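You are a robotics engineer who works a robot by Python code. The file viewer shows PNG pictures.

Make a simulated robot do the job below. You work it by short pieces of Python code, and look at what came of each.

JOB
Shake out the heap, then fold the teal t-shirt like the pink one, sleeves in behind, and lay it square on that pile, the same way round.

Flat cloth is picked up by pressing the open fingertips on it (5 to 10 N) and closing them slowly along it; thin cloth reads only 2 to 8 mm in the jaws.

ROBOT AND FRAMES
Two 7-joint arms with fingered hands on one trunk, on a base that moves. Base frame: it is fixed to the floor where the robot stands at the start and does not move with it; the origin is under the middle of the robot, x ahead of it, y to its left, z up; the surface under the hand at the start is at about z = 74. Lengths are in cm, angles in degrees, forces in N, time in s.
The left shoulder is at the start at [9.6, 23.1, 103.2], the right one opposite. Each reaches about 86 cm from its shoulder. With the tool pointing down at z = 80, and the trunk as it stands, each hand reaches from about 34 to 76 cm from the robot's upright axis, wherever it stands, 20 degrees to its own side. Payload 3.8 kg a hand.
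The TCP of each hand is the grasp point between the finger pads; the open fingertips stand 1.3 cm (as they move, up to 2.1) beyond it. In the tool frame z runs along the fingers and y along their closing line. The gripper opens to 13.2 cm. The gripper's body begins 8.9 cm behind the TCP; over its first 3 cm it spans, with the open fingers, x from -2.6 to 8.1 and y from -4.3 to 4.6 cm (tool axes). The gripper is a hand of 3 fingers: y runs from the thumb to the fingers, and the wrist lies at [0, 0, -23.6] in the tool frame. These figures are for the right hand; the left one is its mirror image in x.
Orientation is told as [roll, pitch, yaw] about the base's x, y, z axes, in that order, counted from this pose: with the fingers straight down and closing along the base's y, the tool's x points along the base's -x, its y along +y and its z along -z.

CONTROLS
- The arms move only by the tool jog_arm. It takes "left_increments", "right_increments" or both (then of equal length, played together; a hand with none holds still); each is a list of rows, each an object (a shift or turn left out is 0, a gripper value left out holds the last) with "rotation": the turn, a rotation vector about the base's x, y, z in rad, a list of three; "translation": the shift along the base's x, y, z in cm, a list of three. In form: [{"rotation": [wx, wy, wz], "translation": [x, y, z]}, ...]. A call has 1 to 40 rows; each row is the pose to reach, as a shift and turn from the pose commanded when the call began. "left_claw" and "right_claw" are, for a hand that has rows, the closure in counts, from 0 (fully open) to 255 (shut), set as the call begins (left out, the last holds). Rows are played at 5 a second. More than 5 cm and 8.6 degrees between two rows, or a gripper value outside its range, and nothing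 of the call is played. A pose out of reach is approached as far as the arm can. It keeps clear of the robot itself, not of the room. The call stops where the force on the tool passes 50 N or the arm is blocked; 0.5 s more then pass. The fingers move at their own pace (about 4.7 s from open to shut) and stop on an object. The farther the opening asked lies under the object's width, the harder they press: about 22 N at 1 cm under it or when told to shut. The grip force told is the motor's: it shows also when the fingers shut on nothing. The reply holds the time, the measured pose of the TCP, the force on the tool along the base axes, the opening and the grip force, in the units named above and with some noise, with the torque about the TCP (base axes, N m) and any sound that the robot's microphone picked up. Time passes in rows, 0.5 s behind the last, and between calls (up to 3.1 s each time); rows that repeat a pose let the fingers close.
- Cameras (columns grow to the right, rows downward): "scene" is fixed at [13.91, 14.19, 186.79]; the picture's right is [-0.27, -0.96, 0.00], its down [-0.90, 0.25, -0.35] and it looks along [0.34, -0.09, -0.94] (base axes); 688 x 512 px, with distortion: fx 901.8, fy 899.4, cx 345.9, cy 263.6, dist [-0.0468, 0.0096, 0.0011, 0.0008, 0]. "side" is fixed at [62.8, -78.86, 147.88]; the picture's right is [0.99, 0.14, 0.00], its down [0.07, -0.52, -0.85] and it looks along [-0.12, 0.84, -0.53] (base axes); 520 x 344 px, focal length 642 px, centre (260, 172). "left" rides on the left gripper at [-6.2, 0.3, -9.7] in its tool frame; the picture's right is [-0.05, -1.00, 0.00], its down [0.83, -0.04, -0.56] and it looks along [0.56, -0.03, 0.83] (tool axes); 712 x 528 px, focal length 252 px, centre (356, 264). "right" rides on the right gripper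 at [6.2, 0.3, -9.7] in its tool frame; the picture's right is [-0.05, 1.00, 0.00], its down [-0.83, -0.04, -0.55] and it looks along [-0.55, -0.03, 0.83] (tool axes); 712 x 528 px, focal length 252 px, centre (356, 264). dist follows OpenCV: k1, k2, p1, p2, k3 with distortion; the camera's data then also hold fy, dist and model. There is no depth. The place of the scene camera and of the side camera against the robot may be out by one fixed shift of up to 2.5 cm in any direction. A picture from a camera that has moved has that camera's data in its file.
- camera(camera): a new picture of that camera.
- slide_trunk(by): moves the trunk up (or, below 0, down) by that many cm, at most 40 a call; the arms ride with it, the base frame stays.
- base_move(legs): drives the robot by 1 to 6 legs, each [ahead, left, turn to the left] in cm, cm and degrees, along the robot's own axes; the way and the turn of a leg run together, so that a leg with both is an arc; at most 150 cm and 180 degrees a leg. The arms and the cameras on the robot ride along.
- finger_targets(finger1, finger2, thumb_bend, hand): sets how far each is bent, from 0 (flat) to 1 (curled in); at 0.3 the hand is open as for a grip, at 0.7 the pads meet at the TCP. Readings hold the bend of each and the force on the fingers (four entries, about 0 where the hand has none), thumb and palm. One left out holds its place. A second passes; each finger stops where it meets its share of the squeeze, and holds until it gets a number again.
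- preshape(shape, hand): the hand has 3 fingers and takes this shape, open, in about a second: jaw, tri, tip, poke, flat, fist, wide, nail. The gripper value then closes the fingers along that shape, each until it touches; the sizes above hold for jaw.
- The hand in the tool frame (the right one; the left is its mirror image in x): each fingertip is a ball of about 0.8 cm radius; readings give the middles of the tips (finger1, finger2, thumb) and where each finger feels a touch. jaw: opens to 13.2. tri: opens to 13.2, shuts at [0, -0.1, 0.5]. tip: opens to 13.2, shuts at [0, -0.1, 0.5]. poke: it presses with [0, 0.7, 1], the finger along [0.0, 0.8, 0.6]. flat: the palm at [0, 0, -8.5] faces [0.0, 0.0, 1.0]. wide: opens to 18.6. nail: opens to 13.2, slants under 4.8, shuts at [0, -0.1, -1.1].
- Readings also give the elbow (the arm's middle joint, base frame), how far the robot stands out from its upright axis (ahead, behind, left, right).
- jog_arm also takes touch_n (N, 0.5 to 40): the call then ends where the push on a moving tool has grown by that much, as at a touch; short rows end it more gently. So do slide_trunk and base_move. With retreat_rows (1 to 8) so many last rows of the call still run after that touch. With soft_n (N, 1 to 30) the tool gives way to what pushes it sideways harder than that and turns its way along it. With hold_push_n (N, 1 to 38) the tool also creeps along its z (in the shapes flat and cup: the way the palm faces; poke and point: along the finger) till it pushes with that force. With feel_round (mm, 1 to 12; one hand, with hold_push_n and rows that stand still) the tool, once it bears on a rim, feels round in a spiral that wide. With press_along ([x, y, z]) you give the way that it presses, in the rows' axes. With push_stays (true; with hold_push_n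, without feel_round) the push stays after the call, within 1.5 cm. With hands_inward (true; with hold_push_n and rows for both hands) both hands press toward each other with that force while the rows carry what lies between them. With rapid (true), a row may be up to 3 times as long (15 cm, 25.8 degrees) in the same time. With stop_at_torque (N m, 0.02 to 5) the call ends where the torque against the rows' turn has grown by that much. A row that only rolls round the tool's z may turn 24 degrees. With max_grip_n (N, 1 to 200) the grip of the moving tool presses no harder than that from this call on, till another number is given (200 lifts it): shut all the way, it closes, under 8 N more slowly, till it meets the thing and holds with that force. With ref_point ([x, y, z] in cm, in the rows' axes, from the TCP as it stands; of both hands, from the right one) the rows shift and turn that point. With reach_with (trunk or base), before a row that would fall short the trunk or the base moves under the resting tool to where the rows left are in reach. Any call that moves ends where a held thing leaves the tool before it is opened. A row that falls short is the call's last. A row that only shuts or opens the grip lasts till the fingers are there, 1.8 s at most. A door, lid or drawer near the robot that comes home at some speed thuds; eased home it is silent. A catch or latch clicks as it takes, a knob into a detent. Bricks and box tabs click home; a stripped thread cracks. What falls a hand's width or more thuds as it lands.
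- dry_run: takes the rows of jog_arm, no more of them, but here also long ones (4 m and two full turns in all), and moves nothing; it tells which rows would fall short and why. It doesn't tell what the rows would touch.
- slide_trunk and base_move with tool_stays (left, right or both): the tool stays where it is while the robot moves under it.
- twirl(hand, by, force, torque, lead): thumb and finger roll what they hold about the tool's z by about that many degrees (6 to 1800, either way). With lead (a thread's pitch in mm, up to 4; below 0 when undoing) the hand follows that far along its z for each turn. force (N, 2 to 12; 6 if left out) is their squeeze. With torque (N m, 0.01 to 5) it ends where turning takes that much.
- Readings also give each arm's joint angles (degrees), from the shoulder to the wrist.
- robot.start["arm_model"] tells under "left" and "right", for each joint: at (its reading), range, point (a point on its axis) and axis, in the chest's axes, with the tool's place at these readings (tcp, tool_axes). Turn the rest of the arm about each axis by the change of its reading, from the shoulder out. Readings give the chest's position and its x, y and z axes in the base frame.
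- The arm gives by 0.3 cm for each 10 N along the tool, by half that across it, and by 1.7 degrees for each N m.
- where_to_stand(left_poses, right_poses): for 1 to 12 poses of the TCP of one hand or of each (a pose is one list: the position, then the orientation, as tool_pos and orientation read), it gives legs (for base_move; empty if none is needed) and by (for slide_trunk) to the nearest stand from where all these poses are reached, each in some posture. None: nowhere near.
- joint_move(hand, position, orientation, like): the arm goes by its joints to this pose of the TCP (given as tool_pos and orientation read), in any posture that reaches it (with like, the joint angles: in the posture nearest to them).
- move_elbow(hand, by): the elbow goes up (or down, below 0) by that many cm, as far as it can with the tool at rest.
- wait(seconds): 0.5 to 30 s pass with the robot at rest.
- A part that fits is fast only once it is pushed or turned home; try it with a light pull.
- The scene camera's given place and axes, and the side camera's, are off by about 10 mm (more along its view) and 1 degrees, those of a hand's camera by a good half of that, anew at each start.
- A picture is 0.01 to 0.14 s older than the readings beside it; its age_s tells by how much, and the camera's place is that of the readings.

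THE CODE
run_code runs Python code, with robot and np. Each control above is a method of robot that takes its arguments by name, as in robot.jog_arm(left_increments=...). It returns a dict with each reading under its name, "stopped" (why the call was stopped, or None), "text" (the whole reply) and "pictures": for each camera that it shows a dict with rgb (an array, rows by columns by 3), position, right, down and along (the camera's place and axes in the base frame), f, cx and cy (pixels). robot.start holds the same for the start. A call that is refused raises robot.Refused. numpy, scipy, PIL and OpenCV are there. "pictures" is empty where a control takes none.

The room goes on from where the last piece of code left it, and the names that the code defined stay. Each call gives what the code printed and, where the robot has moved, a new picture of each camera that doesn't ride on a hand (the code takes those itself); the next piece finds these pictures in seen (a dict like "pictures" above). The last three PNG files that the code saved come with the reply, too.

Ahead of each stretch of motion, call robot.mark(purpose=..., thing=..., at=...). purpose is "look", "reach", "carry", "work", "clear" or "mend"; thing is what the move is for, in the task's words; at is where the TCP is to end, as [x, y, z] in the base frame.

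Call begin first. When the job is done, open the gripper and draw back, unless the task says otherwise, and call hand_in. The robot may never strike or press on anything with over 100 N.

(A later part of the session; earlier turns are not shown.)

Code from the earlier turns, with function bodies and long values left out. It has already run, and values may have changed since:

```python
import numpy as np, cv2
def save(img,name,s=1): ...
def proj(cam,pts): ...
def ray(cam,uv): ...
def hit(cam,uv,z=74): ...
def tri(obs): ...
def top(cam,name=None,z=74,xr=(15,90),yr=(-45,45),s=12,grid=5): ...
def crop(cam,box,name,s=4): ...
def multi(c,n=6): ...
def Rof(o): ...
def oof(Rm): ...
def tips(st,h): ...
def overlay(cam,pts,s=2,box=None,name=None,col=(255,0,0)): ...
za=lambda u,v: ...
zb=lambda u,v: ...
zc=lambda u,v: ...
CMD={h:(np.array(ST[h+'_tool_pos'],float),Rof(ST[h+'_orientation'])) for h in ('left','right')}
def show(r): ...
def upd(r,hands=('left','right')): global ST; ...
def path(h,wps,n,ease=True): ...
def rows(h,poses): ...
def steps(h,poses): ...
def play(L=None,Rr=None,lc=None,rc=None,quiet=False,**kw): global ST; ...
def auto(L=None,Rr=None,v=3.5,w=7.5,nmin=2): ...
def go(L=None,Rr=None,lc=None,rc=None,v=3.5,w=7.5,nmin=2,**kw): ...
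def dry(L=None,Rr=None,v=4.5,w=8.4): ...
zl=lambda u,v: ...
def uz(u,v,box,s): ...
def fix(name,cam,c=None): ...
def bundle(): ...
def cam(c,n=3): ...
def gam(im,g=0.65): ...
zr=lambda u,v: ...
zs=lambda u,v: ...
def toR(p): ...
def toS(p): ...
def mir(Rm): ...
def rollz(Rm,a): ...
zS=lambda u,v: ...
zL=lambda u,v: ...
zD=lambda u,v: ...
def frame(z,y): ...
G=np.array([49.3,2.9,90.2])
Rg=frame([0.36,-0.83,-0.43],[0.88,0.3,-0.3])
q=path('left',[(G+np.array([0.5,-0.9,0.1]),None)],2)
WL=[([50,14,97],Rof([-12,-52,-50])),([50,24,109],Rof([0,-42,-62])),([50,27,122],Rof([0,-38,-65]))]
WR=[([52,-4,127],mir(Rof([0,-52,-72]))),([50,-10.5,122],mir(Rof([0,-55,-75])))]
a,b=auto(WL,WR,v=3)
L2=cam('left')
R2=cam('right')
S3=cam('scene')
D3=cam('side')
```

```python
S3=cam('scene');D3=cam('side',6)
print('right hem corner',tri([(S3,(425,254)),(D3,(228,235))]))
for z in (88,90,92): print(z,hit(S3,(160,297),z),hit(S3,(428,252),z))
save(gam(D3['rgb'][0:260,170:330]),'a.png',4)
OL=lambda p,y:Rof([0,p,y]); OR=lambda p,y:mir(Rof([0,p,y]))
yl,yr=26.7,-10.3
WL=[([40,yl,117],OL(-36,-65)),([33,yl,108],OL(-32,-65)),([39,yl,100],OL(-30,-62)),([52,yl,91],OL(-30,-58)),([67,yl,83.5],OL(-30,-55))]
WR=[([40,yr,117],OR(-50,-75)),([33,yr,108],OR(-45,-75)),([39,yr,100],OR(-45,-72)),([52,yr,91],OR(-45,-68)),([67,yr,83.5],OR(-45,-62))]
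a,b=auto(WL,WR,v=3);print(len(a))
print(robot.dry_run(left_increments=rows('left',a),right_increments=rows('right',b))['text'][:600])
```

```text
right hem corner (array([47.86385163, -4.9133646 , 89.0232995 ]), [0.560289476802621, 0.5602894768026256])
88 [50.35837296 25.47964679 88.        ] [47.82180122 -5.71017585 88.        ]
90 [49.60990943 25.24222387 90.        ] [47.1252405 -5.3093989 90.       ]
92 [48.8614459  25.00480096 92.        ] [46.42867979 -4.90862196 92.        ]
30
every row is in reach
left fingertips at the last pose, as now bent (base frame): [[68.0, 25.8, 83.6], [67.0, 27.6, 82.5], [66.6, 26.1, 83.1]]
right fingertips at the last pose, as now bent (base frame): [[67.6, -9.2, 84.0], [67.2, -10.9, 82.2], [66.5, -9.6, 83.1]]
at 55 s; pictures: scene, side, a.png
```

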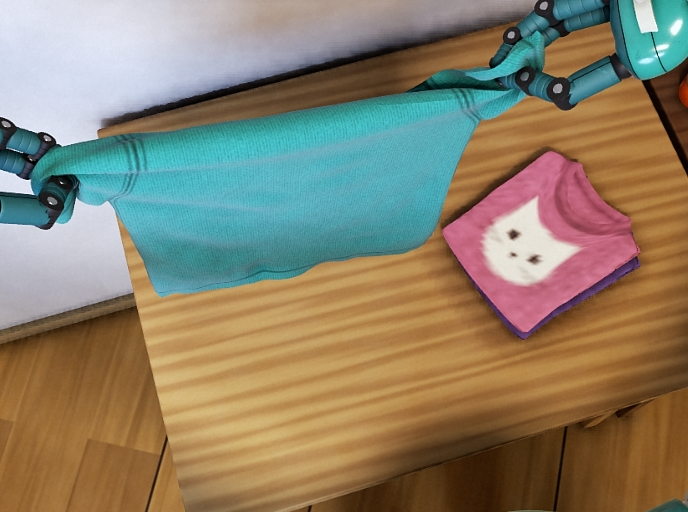

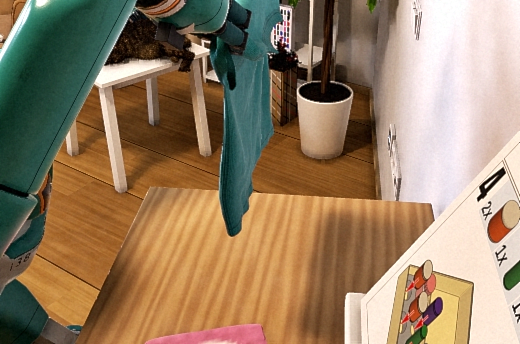

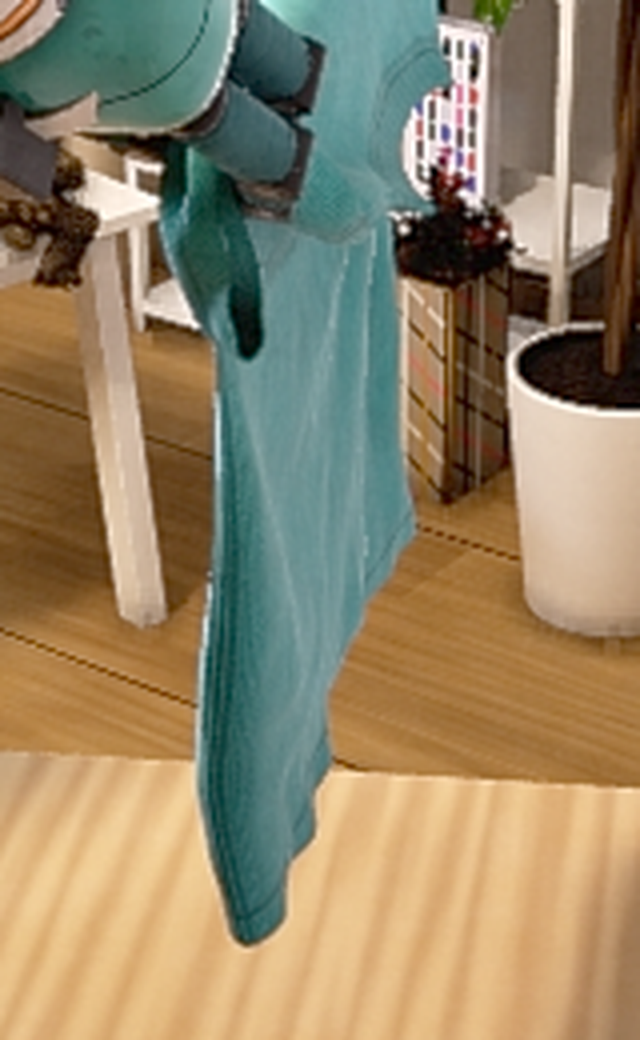

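```python
yl,yr=25.8,-11.2
WL=[([40,yl+.5,117],OL(-36,-65)),([33.5,yl,109],OL(-32,-65)),([38,yl,102],OL(-30,-62)),([52,yl,92],OL(-30,-58)),([68,yl,84.5],OL(-30,-55))]
WR=[([40,yr+.5,117],OR(-50,-75)),([33.5,yr,109],OR(-45,-75)),([38,yr,102],OR(-45,-72)),([52,yr,92],OR(-45,-68)),([68,yr,84.5],OR(-45,-62))]
a,b=auto(WL,WR,v=2.6);print(len(a))
robot.mark(purpose='work',thing='lay the teal t-shirt out face down',at=[68,yl,84.5])
r=play(a,b)
L2=cam('left');R2=cam('right');S3=cam('scene');D3=cam('side')
save(gam(L2['rgb']),'a.png',1.3)
save(gam(D3['rgb'][120:344,140:440]),'b.png',3.6)
top(S3,'c.png',xr=(20,86),yr=(-30,36),s=15)
```

```text
34
t=62.7 stopped=None
 left pos [67.98, 25.81, 84.45] ori [-0.3, -29.8, -54.8] F [0.2, -0.6, -0.4] w 0.0 gf 21.8
    j [116.7, 75.5, -84.5, 75.1, -62.4, 60.1, -124.8] ff [0.0, 0.0, 0.1, 0.1, 0.0, 0.0]
 right pos [68.05, -11.23, 84.49] ori [0.0, 45.1, -117.8] F [-0.2, 0.7, -0.6] w 0.0 gf 21.8
    j [97.7, 63.8, -55.3, 82.9, -77.4, 54.3, -117.3] ff [0.0, 0.0, 0.0, 0.0, 0.0, 0.1]
 chest [5.28, 0.01, 101.58] base [-0.21, 0.04, -0.0]
at 63 s; pictures: scene, side, a.png, b.png, c.png
```

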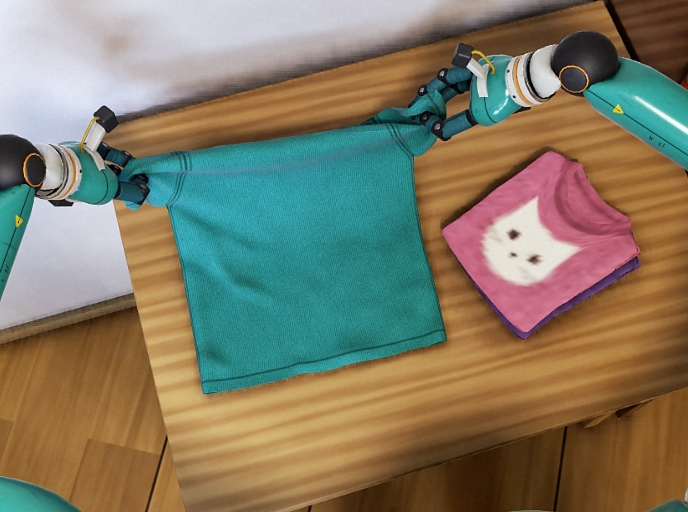

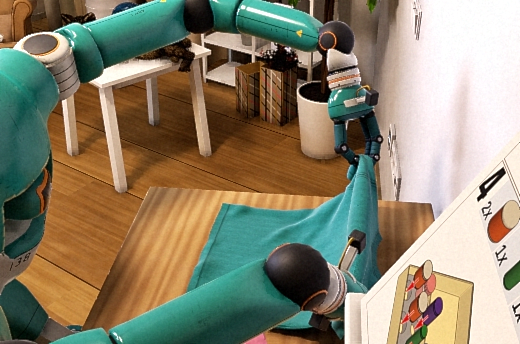

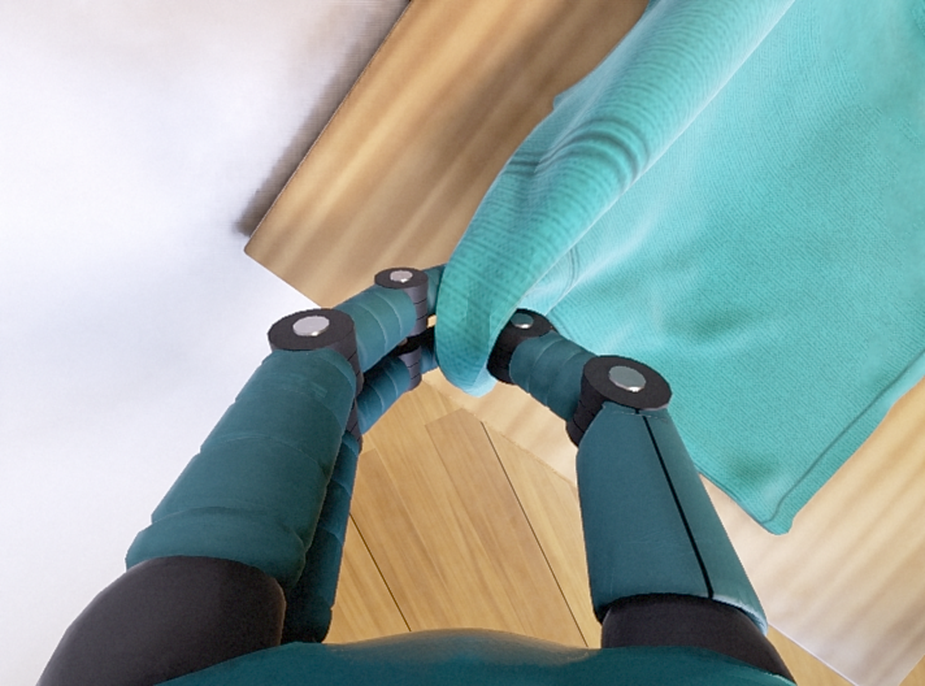

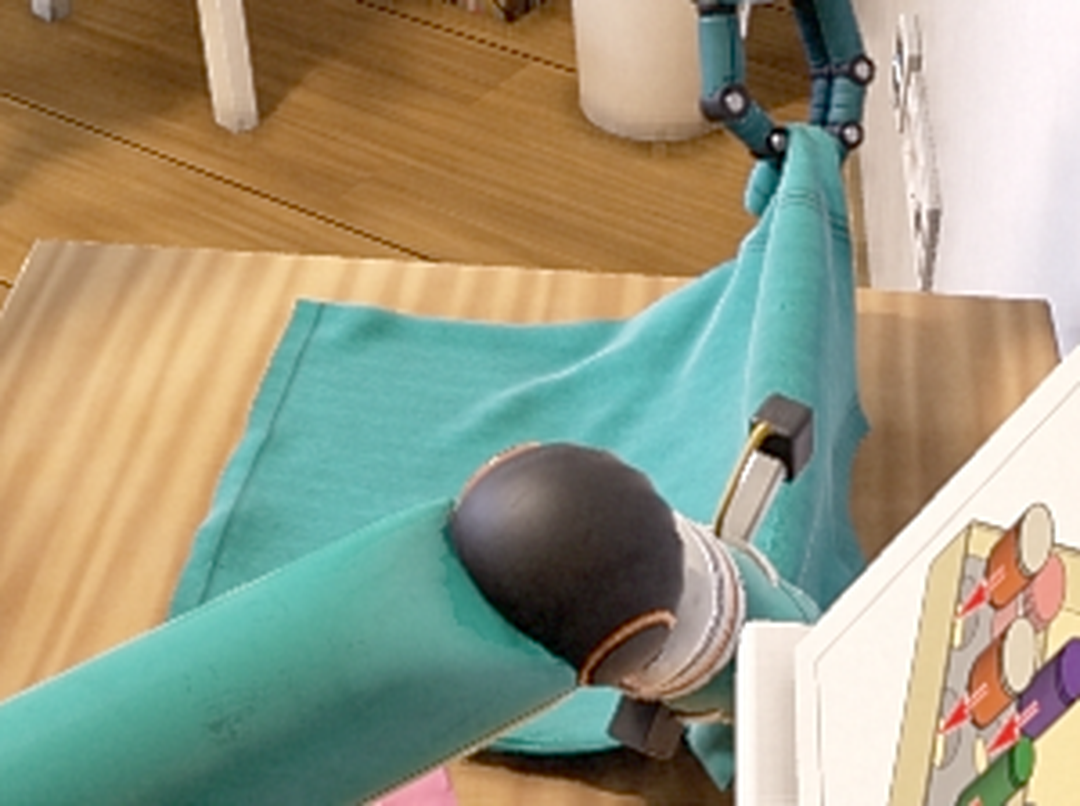

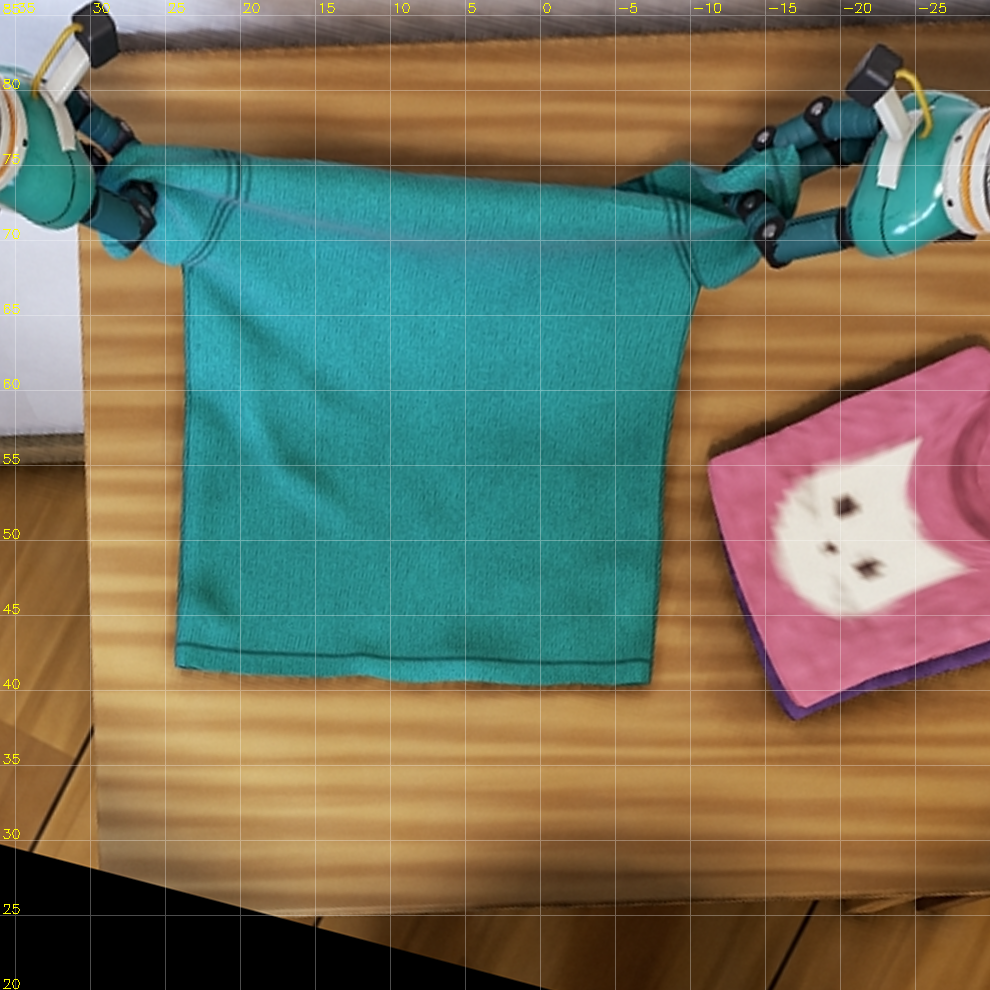

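```python
WL=[([66.5,yl,82],OL(-30,-57)),([64.3,yl,79],OL(-30,-59)),([63,yl,76.6],OL(-30,-60))]
WR=[([66.5,yr,82],OR(-45,-63)),([64.3,yr,79],OR(-45,-65)),([63,yr,76.6],OR(-45,-66))]
robot.mark(purpose='work',thing='lay the yoke of the teal t-shirt flat',at=[63,yl,76.6])
r=go(WL,WR,v=1.5)
L2=cam('left');R2=cam('right');S3=cam('scene');D3=cam('side')
save(gam(L2['rgb']),'a.png',1.3)
save(gam(D3['rgb'][120:344,140:440]),'b.png',3.6)
top(S3,'c.png',xr=(20,86),yr=(-30,36),s=15)
```

```text
t=64.9 stopped=None
 left pos [62.94, 25.77, 76.63] ori [0.0, -30.0, -60.0] F [0.2, -0.3, 0.1] w 0.0 gf 21.7
    j [109.2, 80.6, -87.6, 87.5, -62.9, 49.3, -128.8] ff [0.0, 0.1, 0.0, 0.0, 0.0, 0.1]
 right pos [63.01, -11.19, 76.65] ori [0.1, 45.4, -114.2] F [0.0, 0.6, 0.0] w 0.0 gf 22.6
    j [87.1, 66.6, -55.9, 92.7, -79.8, 46.0, -119.7] ff [0.0, 0.0, 0.1, 0.0, 0.0, 0.1]
 chest [5.28, 0.0, 101.48] base [-0.21, 0.04, -0.0]
at 65 s; pictures: scene, side, a.png, b.png, c.png
```

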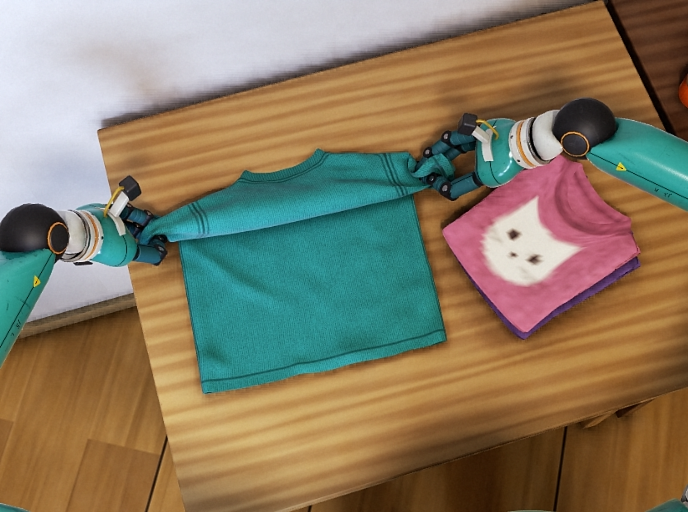

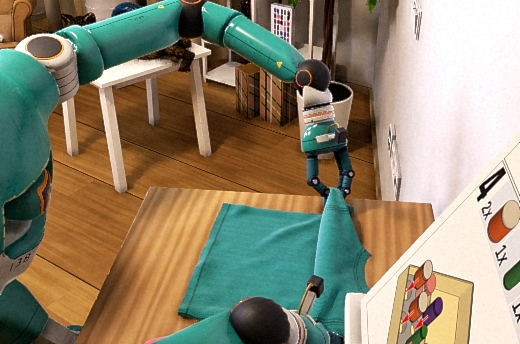

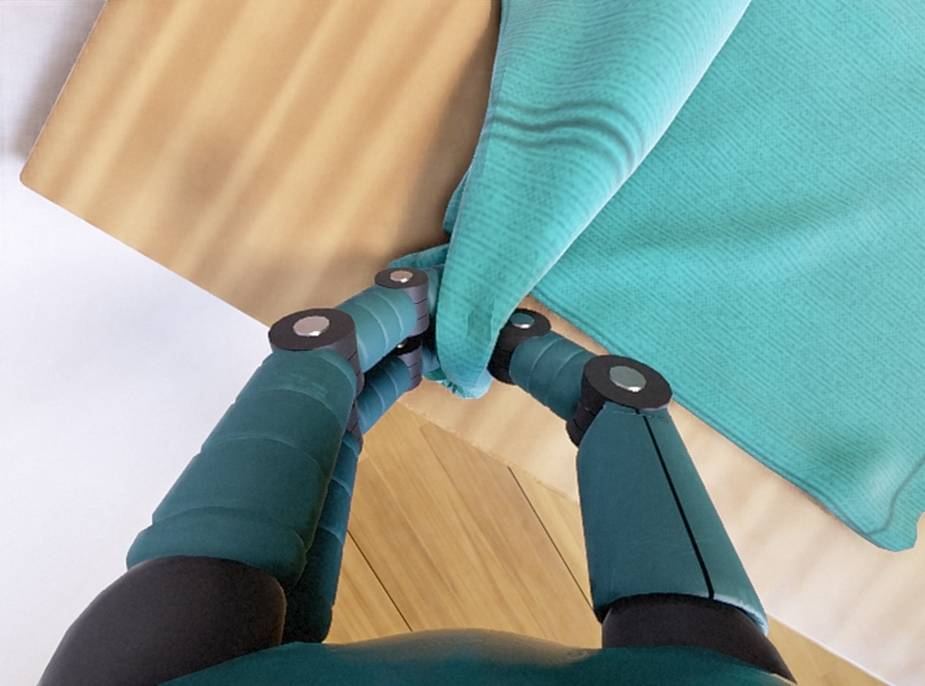

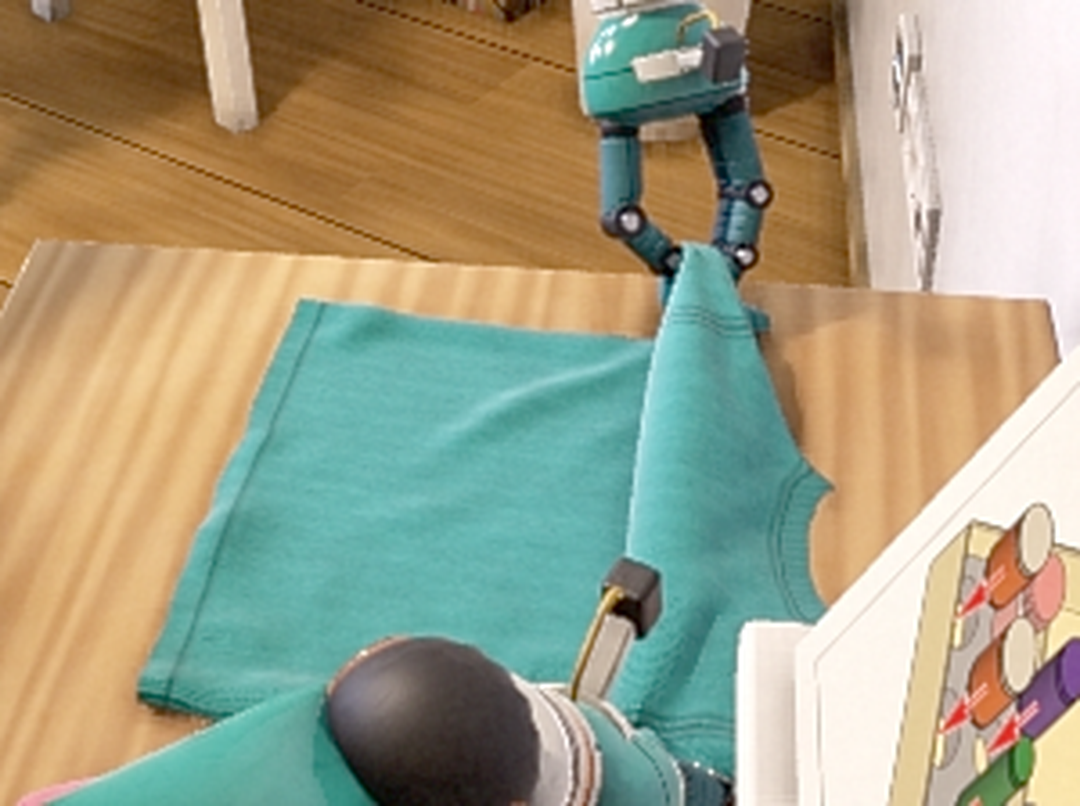

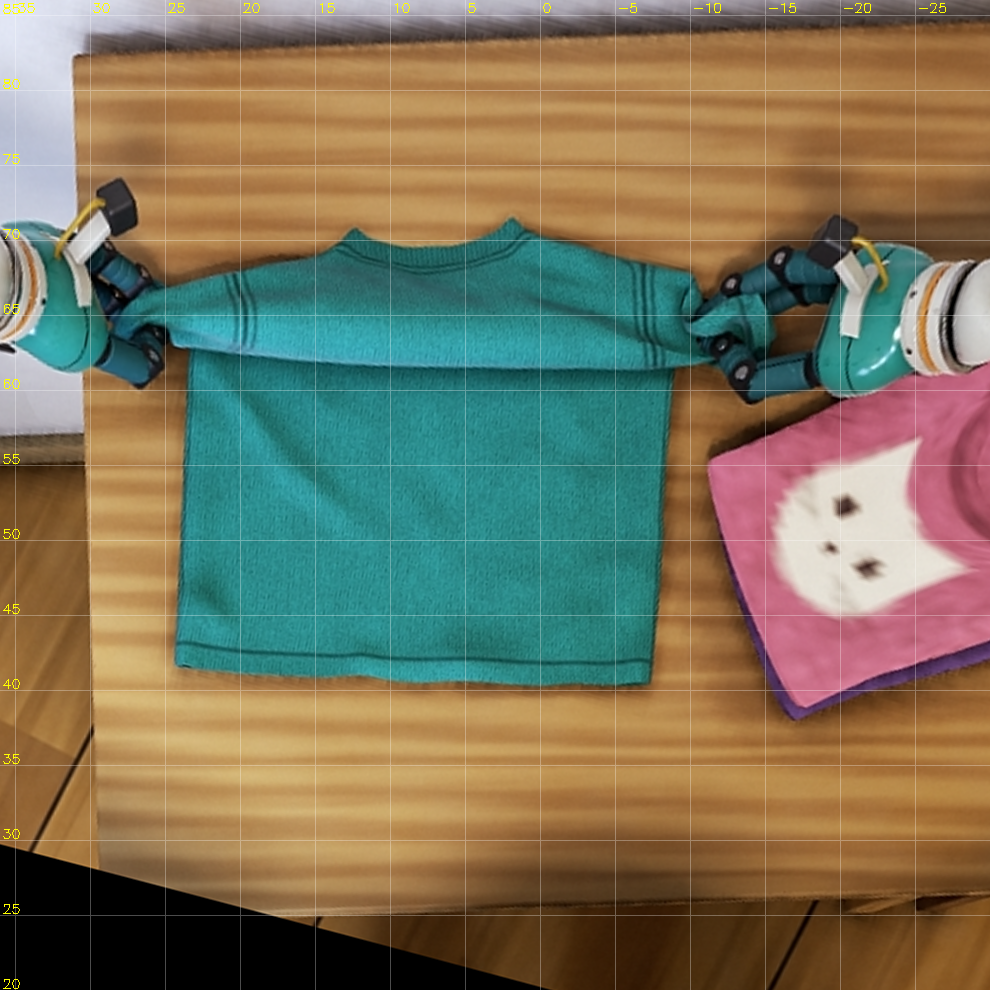

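```python
WL=[([67.8,yl+.4,76.0],OL(-30,-60))]
WR=[([67.8,yr-.5,76.0],OR(-45,-66))]
robot.mark(purpose='work',thing='lay the yoke of the teal t-shirt flat',at=[67.8,yl+.4,76])
r=go(WL,WR,v=1.2)
S3=cam('scene');D3=cam('side')
save(gam(D3['rgb'][120:344,140:440]),'b.png',3.6)
top(S3,'c.png',xr=(20,86),yr=(-30,36),s=15)
```

```text
t=67.1 stopped=None
 left pos [67.82, 26.2, 76.02] ori [0.1, -30.0, -60.1] F [0.0, -1.0, 0.2] w 0.0 gf 22.6
    j [108.0, 72.1, -84.9, 71.4, -59.7, 54.1, -136.4] ff [0.0, 0.0, 0.0, 0.0, 0.0, 0.0]
 right pos [67.77, -11.6, 76.5] ori [0.2, 45.3, -113.9] F [-2.7, 1.5, 7.4] w 0.0 gf 22.3
    j [90.1, 59.7, -54.6, 78.0, -75.9, 51.0, -129.2] ff [0.0, 0.0, 0.0, 0.0, 0.0, 0.0]
 chest [5.21, 0.01, 101.48] base [-0.21, 0.04, -0.0]
at 67 s; pictures: scene, side, b.png, c.png
```

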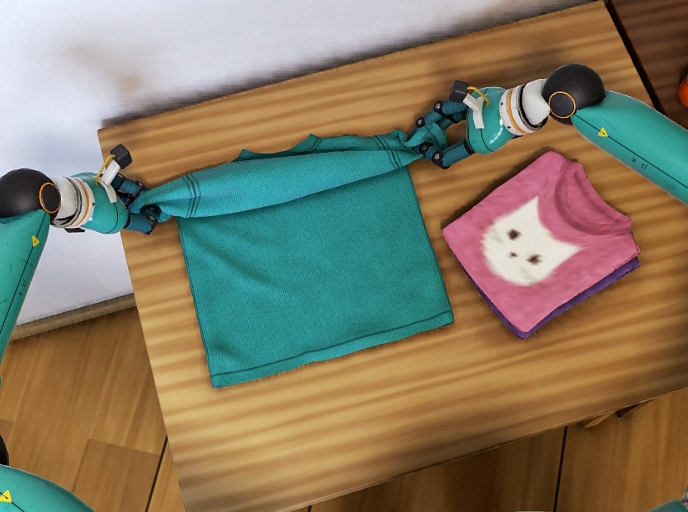

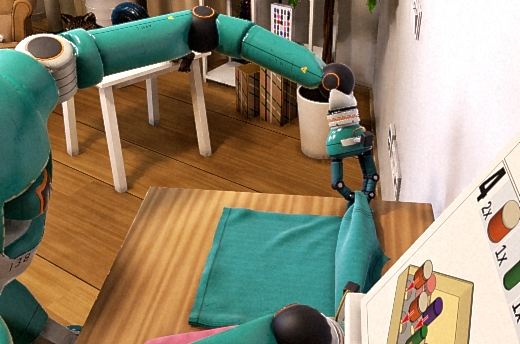

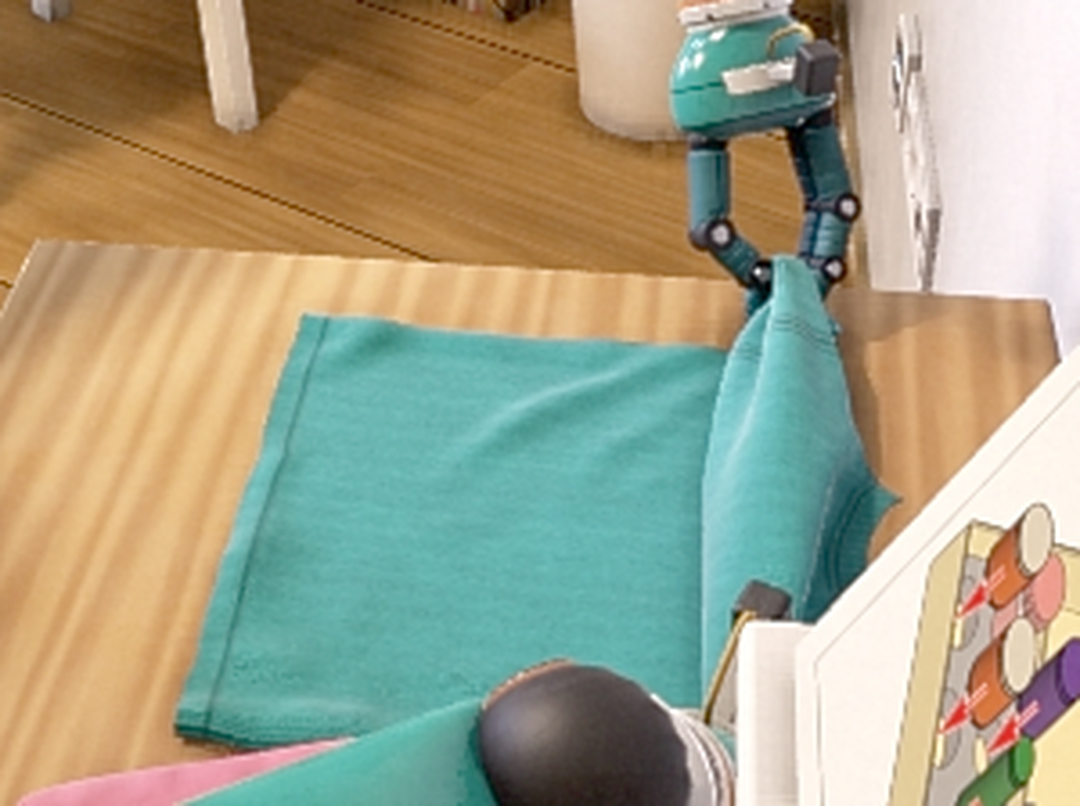

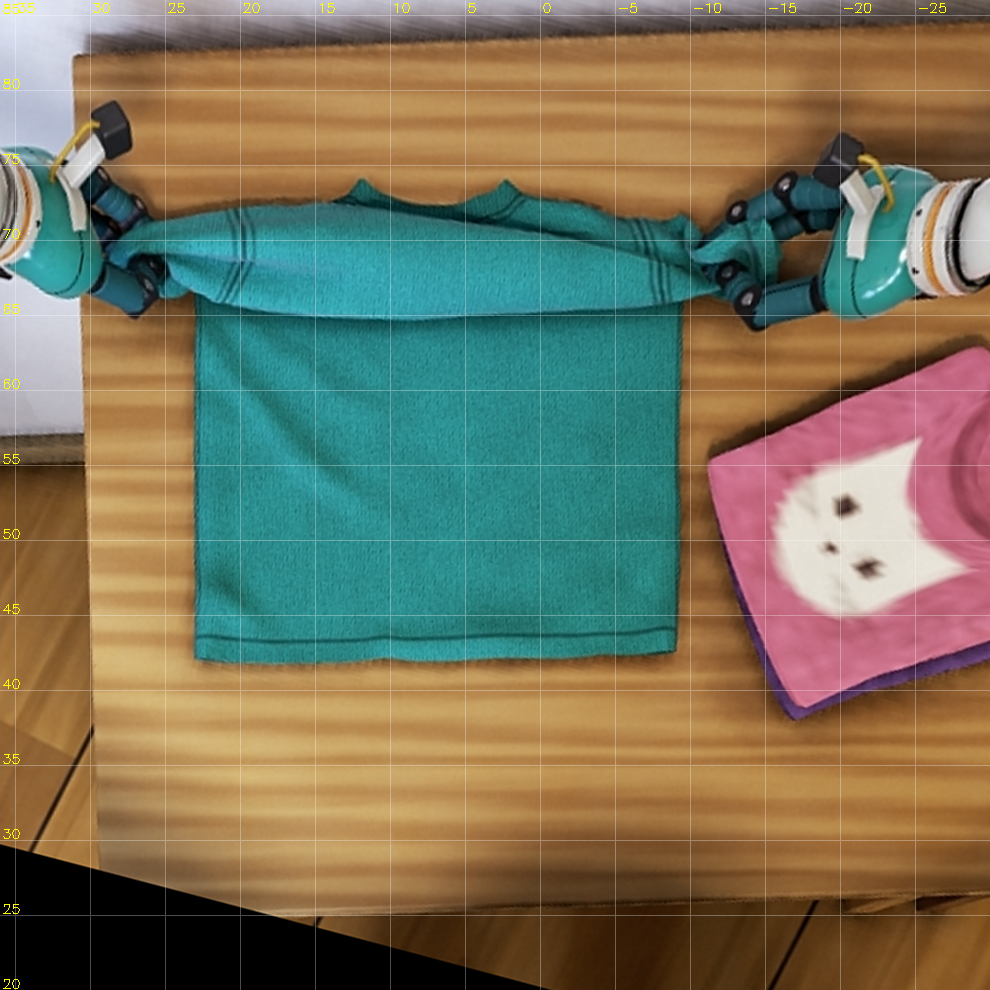

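```python
robot.mark(purpose='clear',thing='sleeves of the teal t-shirt',at=[66,31,85])
a=path('left',[([67.8,27.2,76.8],None)],5); b=path('right',[([67.8,-12.6,77.4],None)],5)
r=play(a,b,lc=175,rc=175,quiet=True)
WL=[([66,31,83],OL(-28,-58)),([56,28,88],OL(-15,-50)),([45.5,21,83],OL(0,-40))]
WR=[([66,-17,84],OR(-42,-64)),([56,-13,89],OR(-20,-58)),([46,-6.3,83],OR(0,-55))]
robot.mark(purpose='reach',thing='hem corners of the teal t-shirt',at=[45.5,21,83])
r=go(WL,WR,v=3)
S3=cam('scene');D3=cam('side');L2=cam('left')
save(gam(D3['rgb'][120:344,140:440]),'b.png',3.6)
top(S3,'c.png',xr=(20,86),yr=(-30,36),s=15)
save(L2['rgb'],'a.png',1.3)
```

```text
t=72.9 stopped=None
 left pos [45.46, 20.97, 82.99] ori [-0.1, -0.1, -40.1] F [0.6, 0.0, 0.1] w 4.22 gf 0.0
    j [129.6, 81.3, -92.0, 120.9, -77.2, 79.7, -64.6] ff [0.1, 0.0, 0.0, 0.0, 0.1, 0.1]
 right pos [46.0, -6.29, 83.0] ori [0.3, 0.1, -124.8] F [-0.3, 0.2, -0.3] w 4.2 gf 0.1
    j [117.7, 53.6, -70.5, 111.0, -84.2, 92.9, -61.1] ff [0.1, 0.0, 0.0, 0.1, 0.0, 0.0]
 chest [5.29, -0.02, 101.56] base [-0.21, 0.04, -0.0]
at 73 s; pictures: scene, side, b.png, c.png, a.png
```

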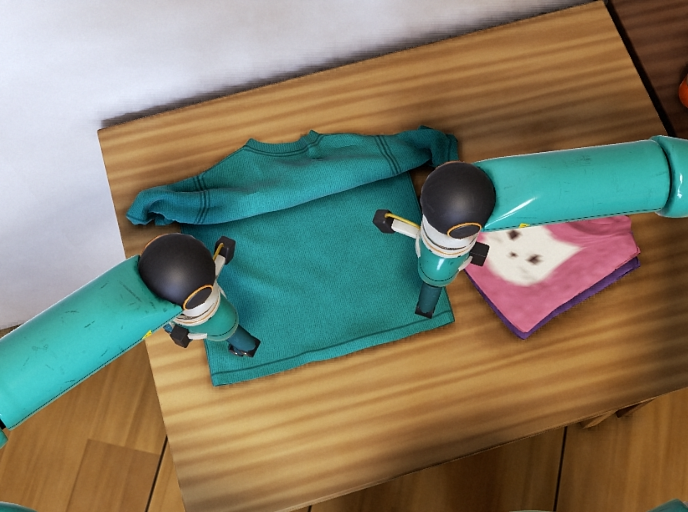

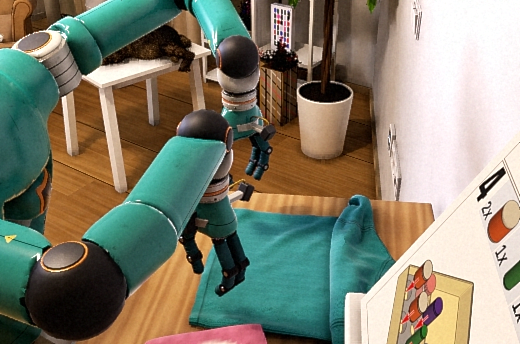

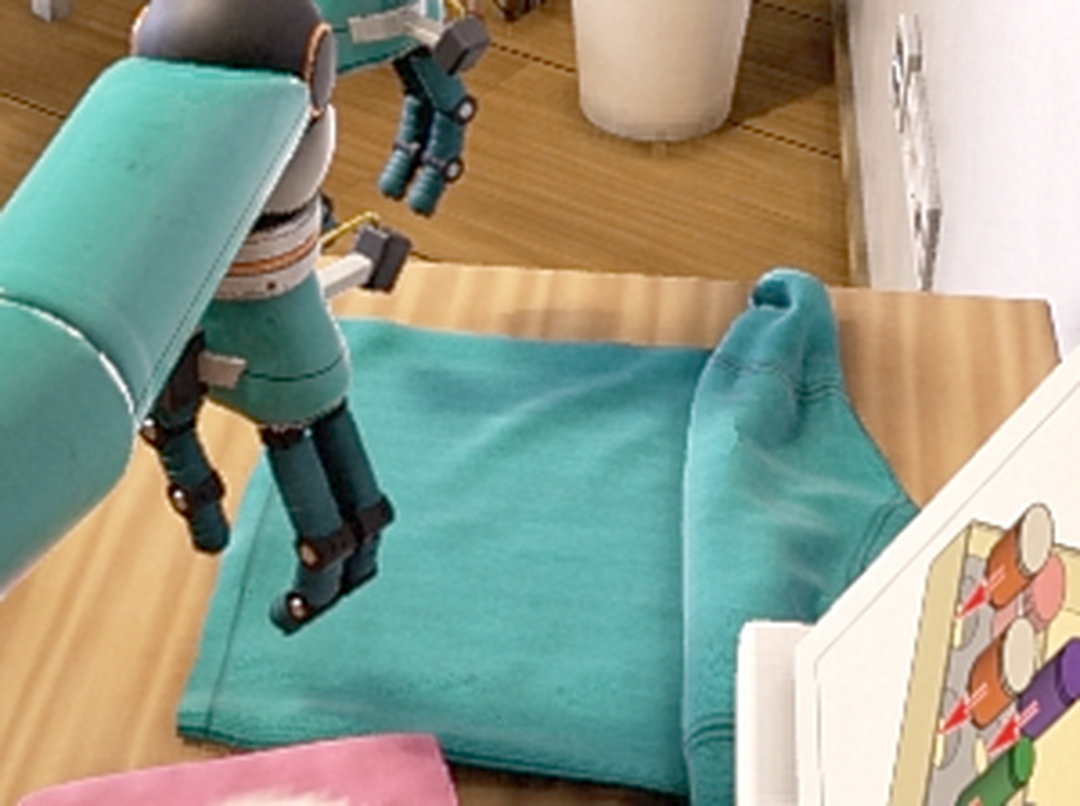

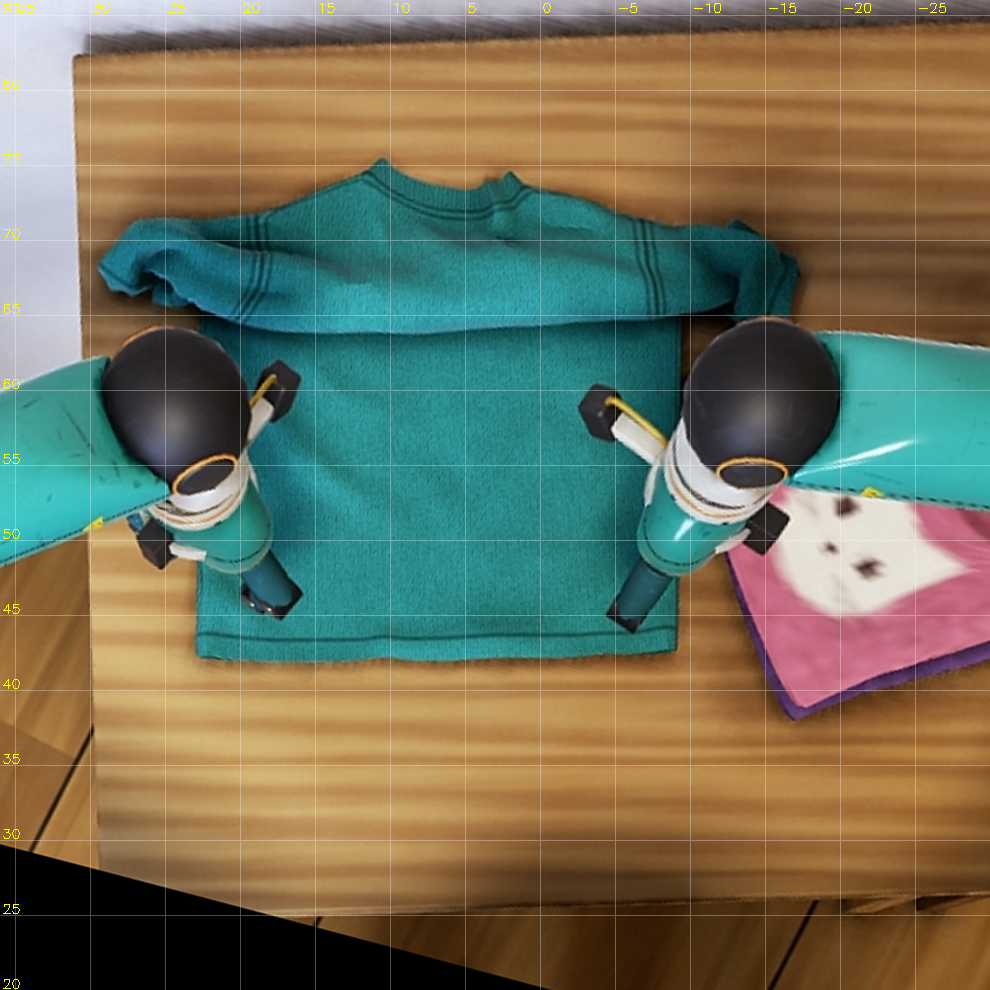

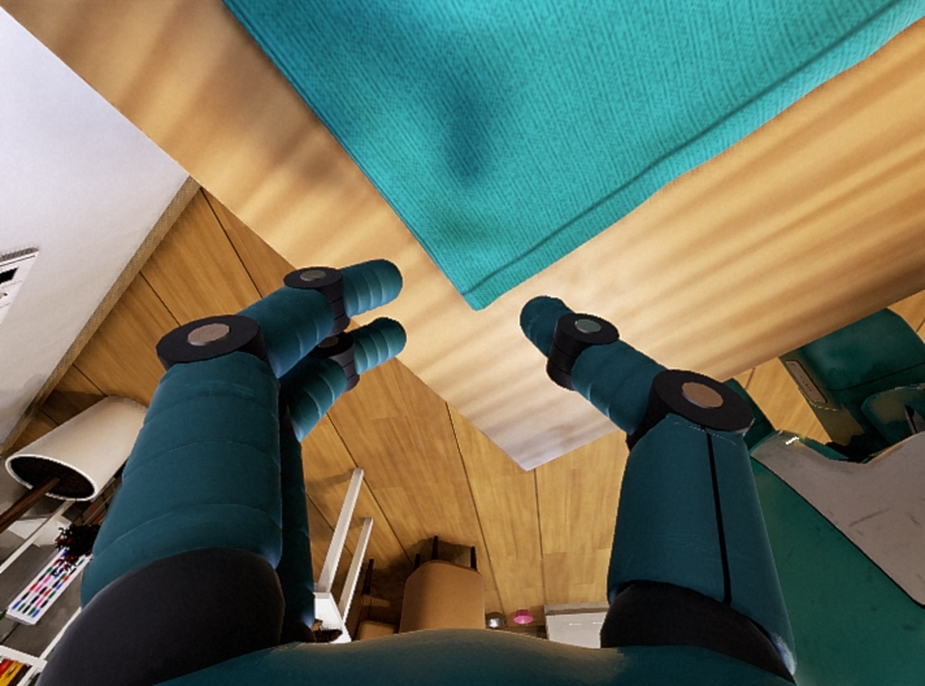

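```python
robot.mark(purpose='work',thing='pull the hem of the teal t-shirt flat',at=[35.5,19.3,75.7])
r=go([([45.3,19.3,76.3],None)],[([45.8,-5.3,76.5],None)],v=2,quiet=True)
print(r['left_contact_force'],r['right_contact_force'])
r=play([CMD['left']]*4,[CMD['right']]*4,hold_push_n=3)
pl,pr=CMD['left'][0].copy(),CMD['right'][0].copy()
r=go([(pl+[-9.5,0,0],None)],[(pr+[-9.5,0,0],None)],v=1.3,hold_push_n=3)
S3=cam('scene');D3=cam('side')
save(gam(D3['rgb'][120:344,140:440]),'b.png',3.6)
top(S3,'c.png',xr=(20,86),yr=(-30,36),s=15)
```

```text
[0.3, -0.2, 0.2] [-0.2, 0.0, 0.2]
t=75.7 stopped=None
 left pos [45.27, 19.35, 75.87] ori [-0.2, -0.1, -40.1] F [0.2, -0.3, 0.4] w 4.22 gf 0.0
    j [121.4, 75.9, -94.6, 121.2, -86.4, 72.3, -59.6] ff [0.1, 0.1, 0.0, 0.0, 0.0, 0.1]
 right pos [45.81, -5.28, 76.05] ori [0.2, 0.1, -124.8] F [-0.2, 0.0, -0.3] w 4.2 gf 0.0
    j [111.9, 50.3, -75.5, 110.7, -92.2, 86.9, -59.9] ff [0.1, 0.0, 0.0, 0.0, 0.0, 0.0]
 chest [5.24, 0.01, 101.72] base [-0.21, 0.04, -0.0]
t=77.9 stopped=None
 left pos [35.8, 19.28, 75.51] ori [0.0, -0.2, -40.1] F [1.3, -0.2, 3.0] w 4.16 gf 0.1
    j [119.4, 81.2, -93.7, 141.2, -92.9, 72.5, -44.1] ff [0.0, 0.0, 0.0, 0.1, 0.1, 0.1]
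 right pos [36.37, -5.3, 75.77] ori [0.4, 0.4, -124.8] F [1.9, 0.4, 5.0] w 3.91 gf 0.0
    j [110.6, 50.5, -75.4, 129.3, -94.6, 87.9, -41.7] ff [0.0, 0.0, 0.1, 0.0, 0.0, 0.0]
 chest [5.21, 0.0, 101.73] base [-0.21, 0.04, -0.0]
at 78 s; pictures: scene, side, b.png, c.png
```

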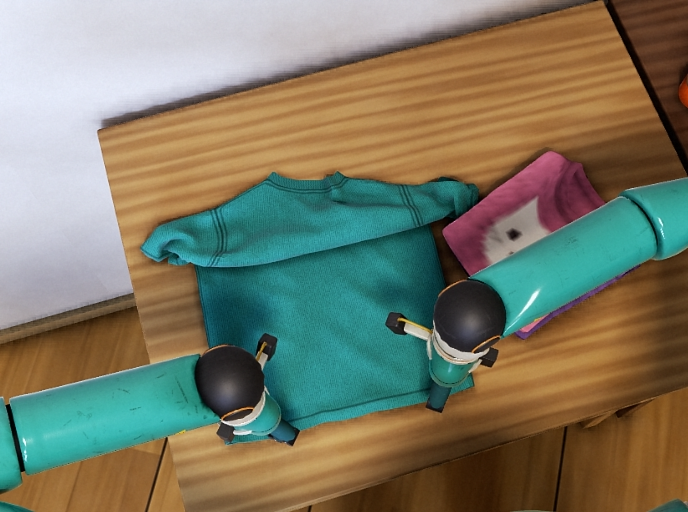

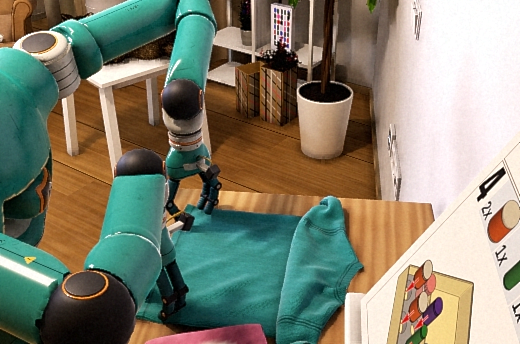

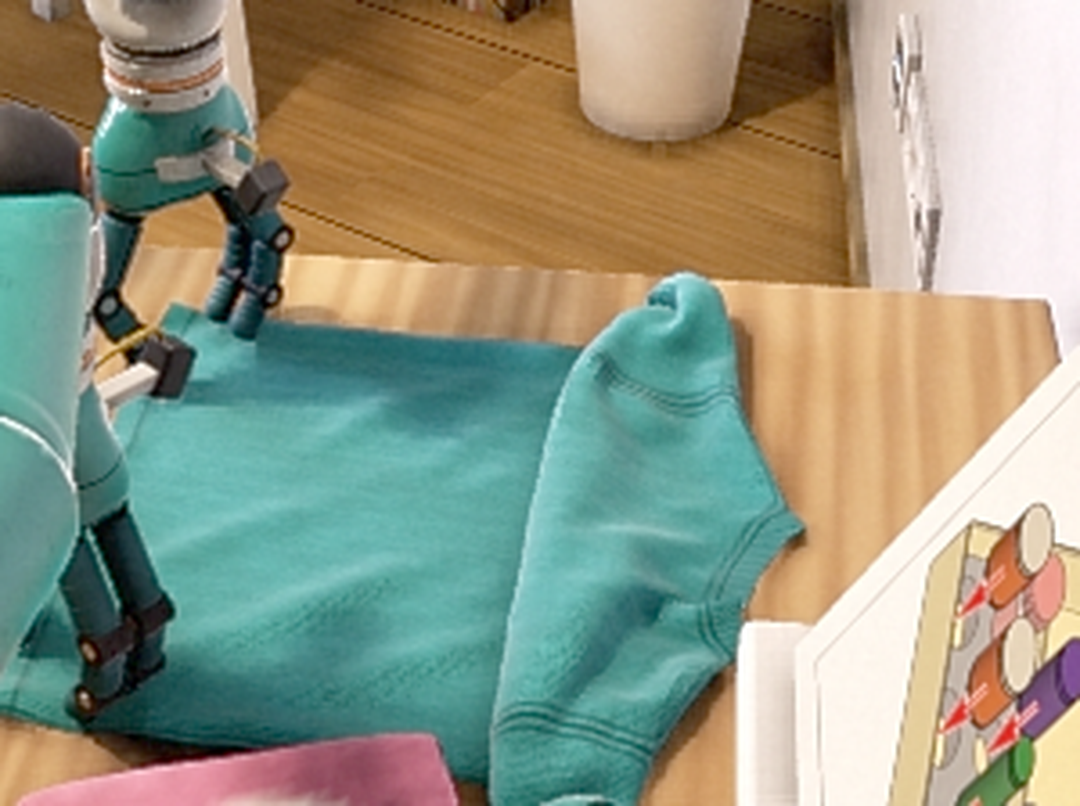

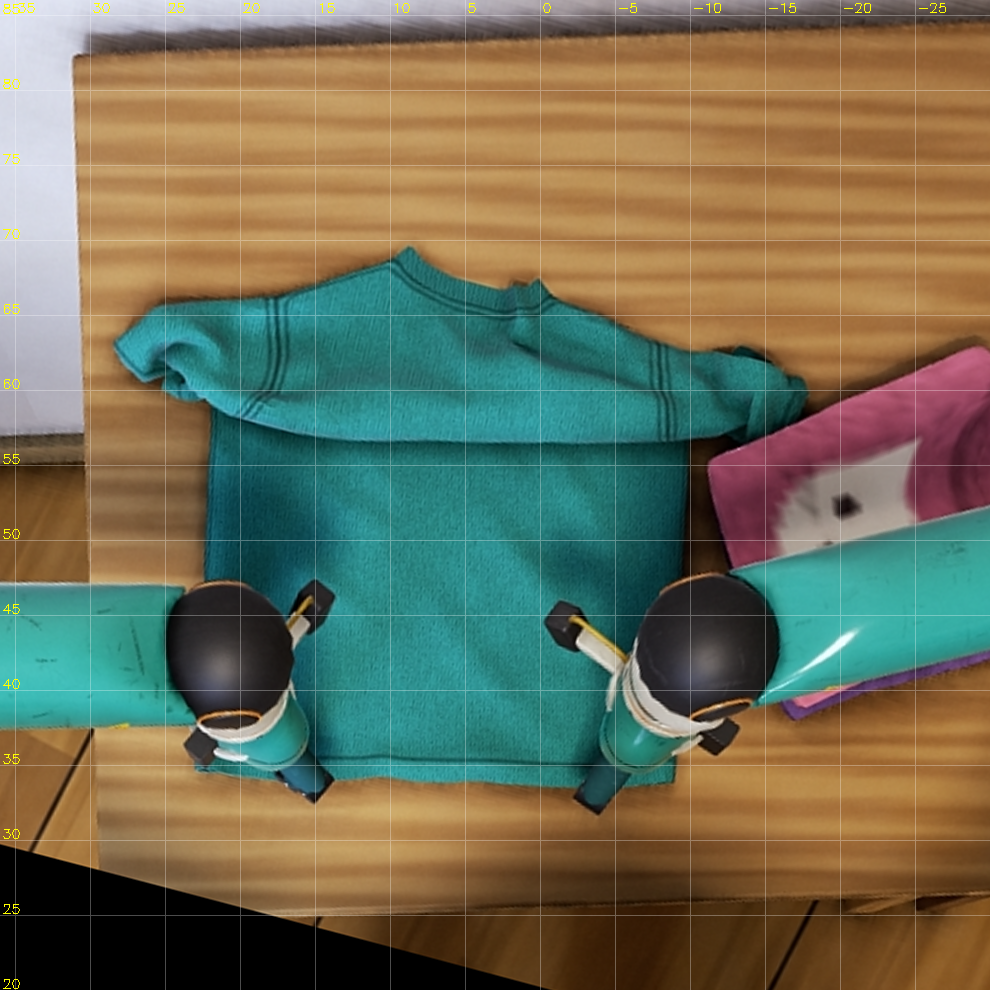

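```python
pl,pr=CMD['left'][0].copy(),CMD['right'][0].copy()
WL=[(pl+[0.5,0,3],None),([50,17,84],OL(0,-55)),([66,14.6,81.5],OL(0,-72))]
WR=[(pr+[0.5,0,3],None),([50,-5,84],OR(0,-60)),([64,-3.8,81.5],OR(0,-64))]
dry(WL,WR)
robot.mark(purpose='reach',thing='shoulders of the teal t-shirt',at=[66,14.6,81.5])
r=go(WL,WR,lc=198,rc=198)
S3=cam('scene');D3=cam('side');L2=cam('left');R2=cam('right')
top(L2,'a.png',z=74.7,xr=(52,76),yr=(0,32),s=30,grid=2)
top(R2,'b.png',z=74.7,xr=(52,76),yr=(-20,12),s=30,grid=2)
save(L2['rgb'],'c.png',1.3)
```

```text
every row is in reach
left fingertips at the last pose, as now bent (base frame): [[69.1, 14.4, 80.9], [68.4, 16.7, 80.8], [63.1, 13.7, 81.0]]
right fingertips at the last pose, as now bent (base frame): [[67.1, -4.0, 80.7], [66.0, -6.2, 80.7], [61.3, -2.5, 80.9]]
t=81.3 stopped=None
 left pos [65.92, 14.67, 81.34] ori [-0.1, 0.1, -72.0] F [0.2, -0.3, 0.0] w 2.98 gf 0.1
    j [123.1, 46.7, -85.7, 59.7, -79.4, 86.9, -122.6] ff [0.0, 0.1, 0.0, 0.0, 0.0, 0.0]
 right pos [63.9, -3.81, 81.34] ori [-0.5, -0.4, -116.2] F [-0.5, 0.2, -0.2] w 2.94 gf 0.1
    j [120.4, 32.9, -73.0, 55.3, -89.5, 93.4, -105.0] ff [0.1, 0.0, 0.1, 0.1, 0.0, 0.0]
 chest [5.23, 0.01, 101.71] base [-0.21, 0.04, -0.0]
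at 81 s; pictures: scene, side, a.png, b.png, c.png
```

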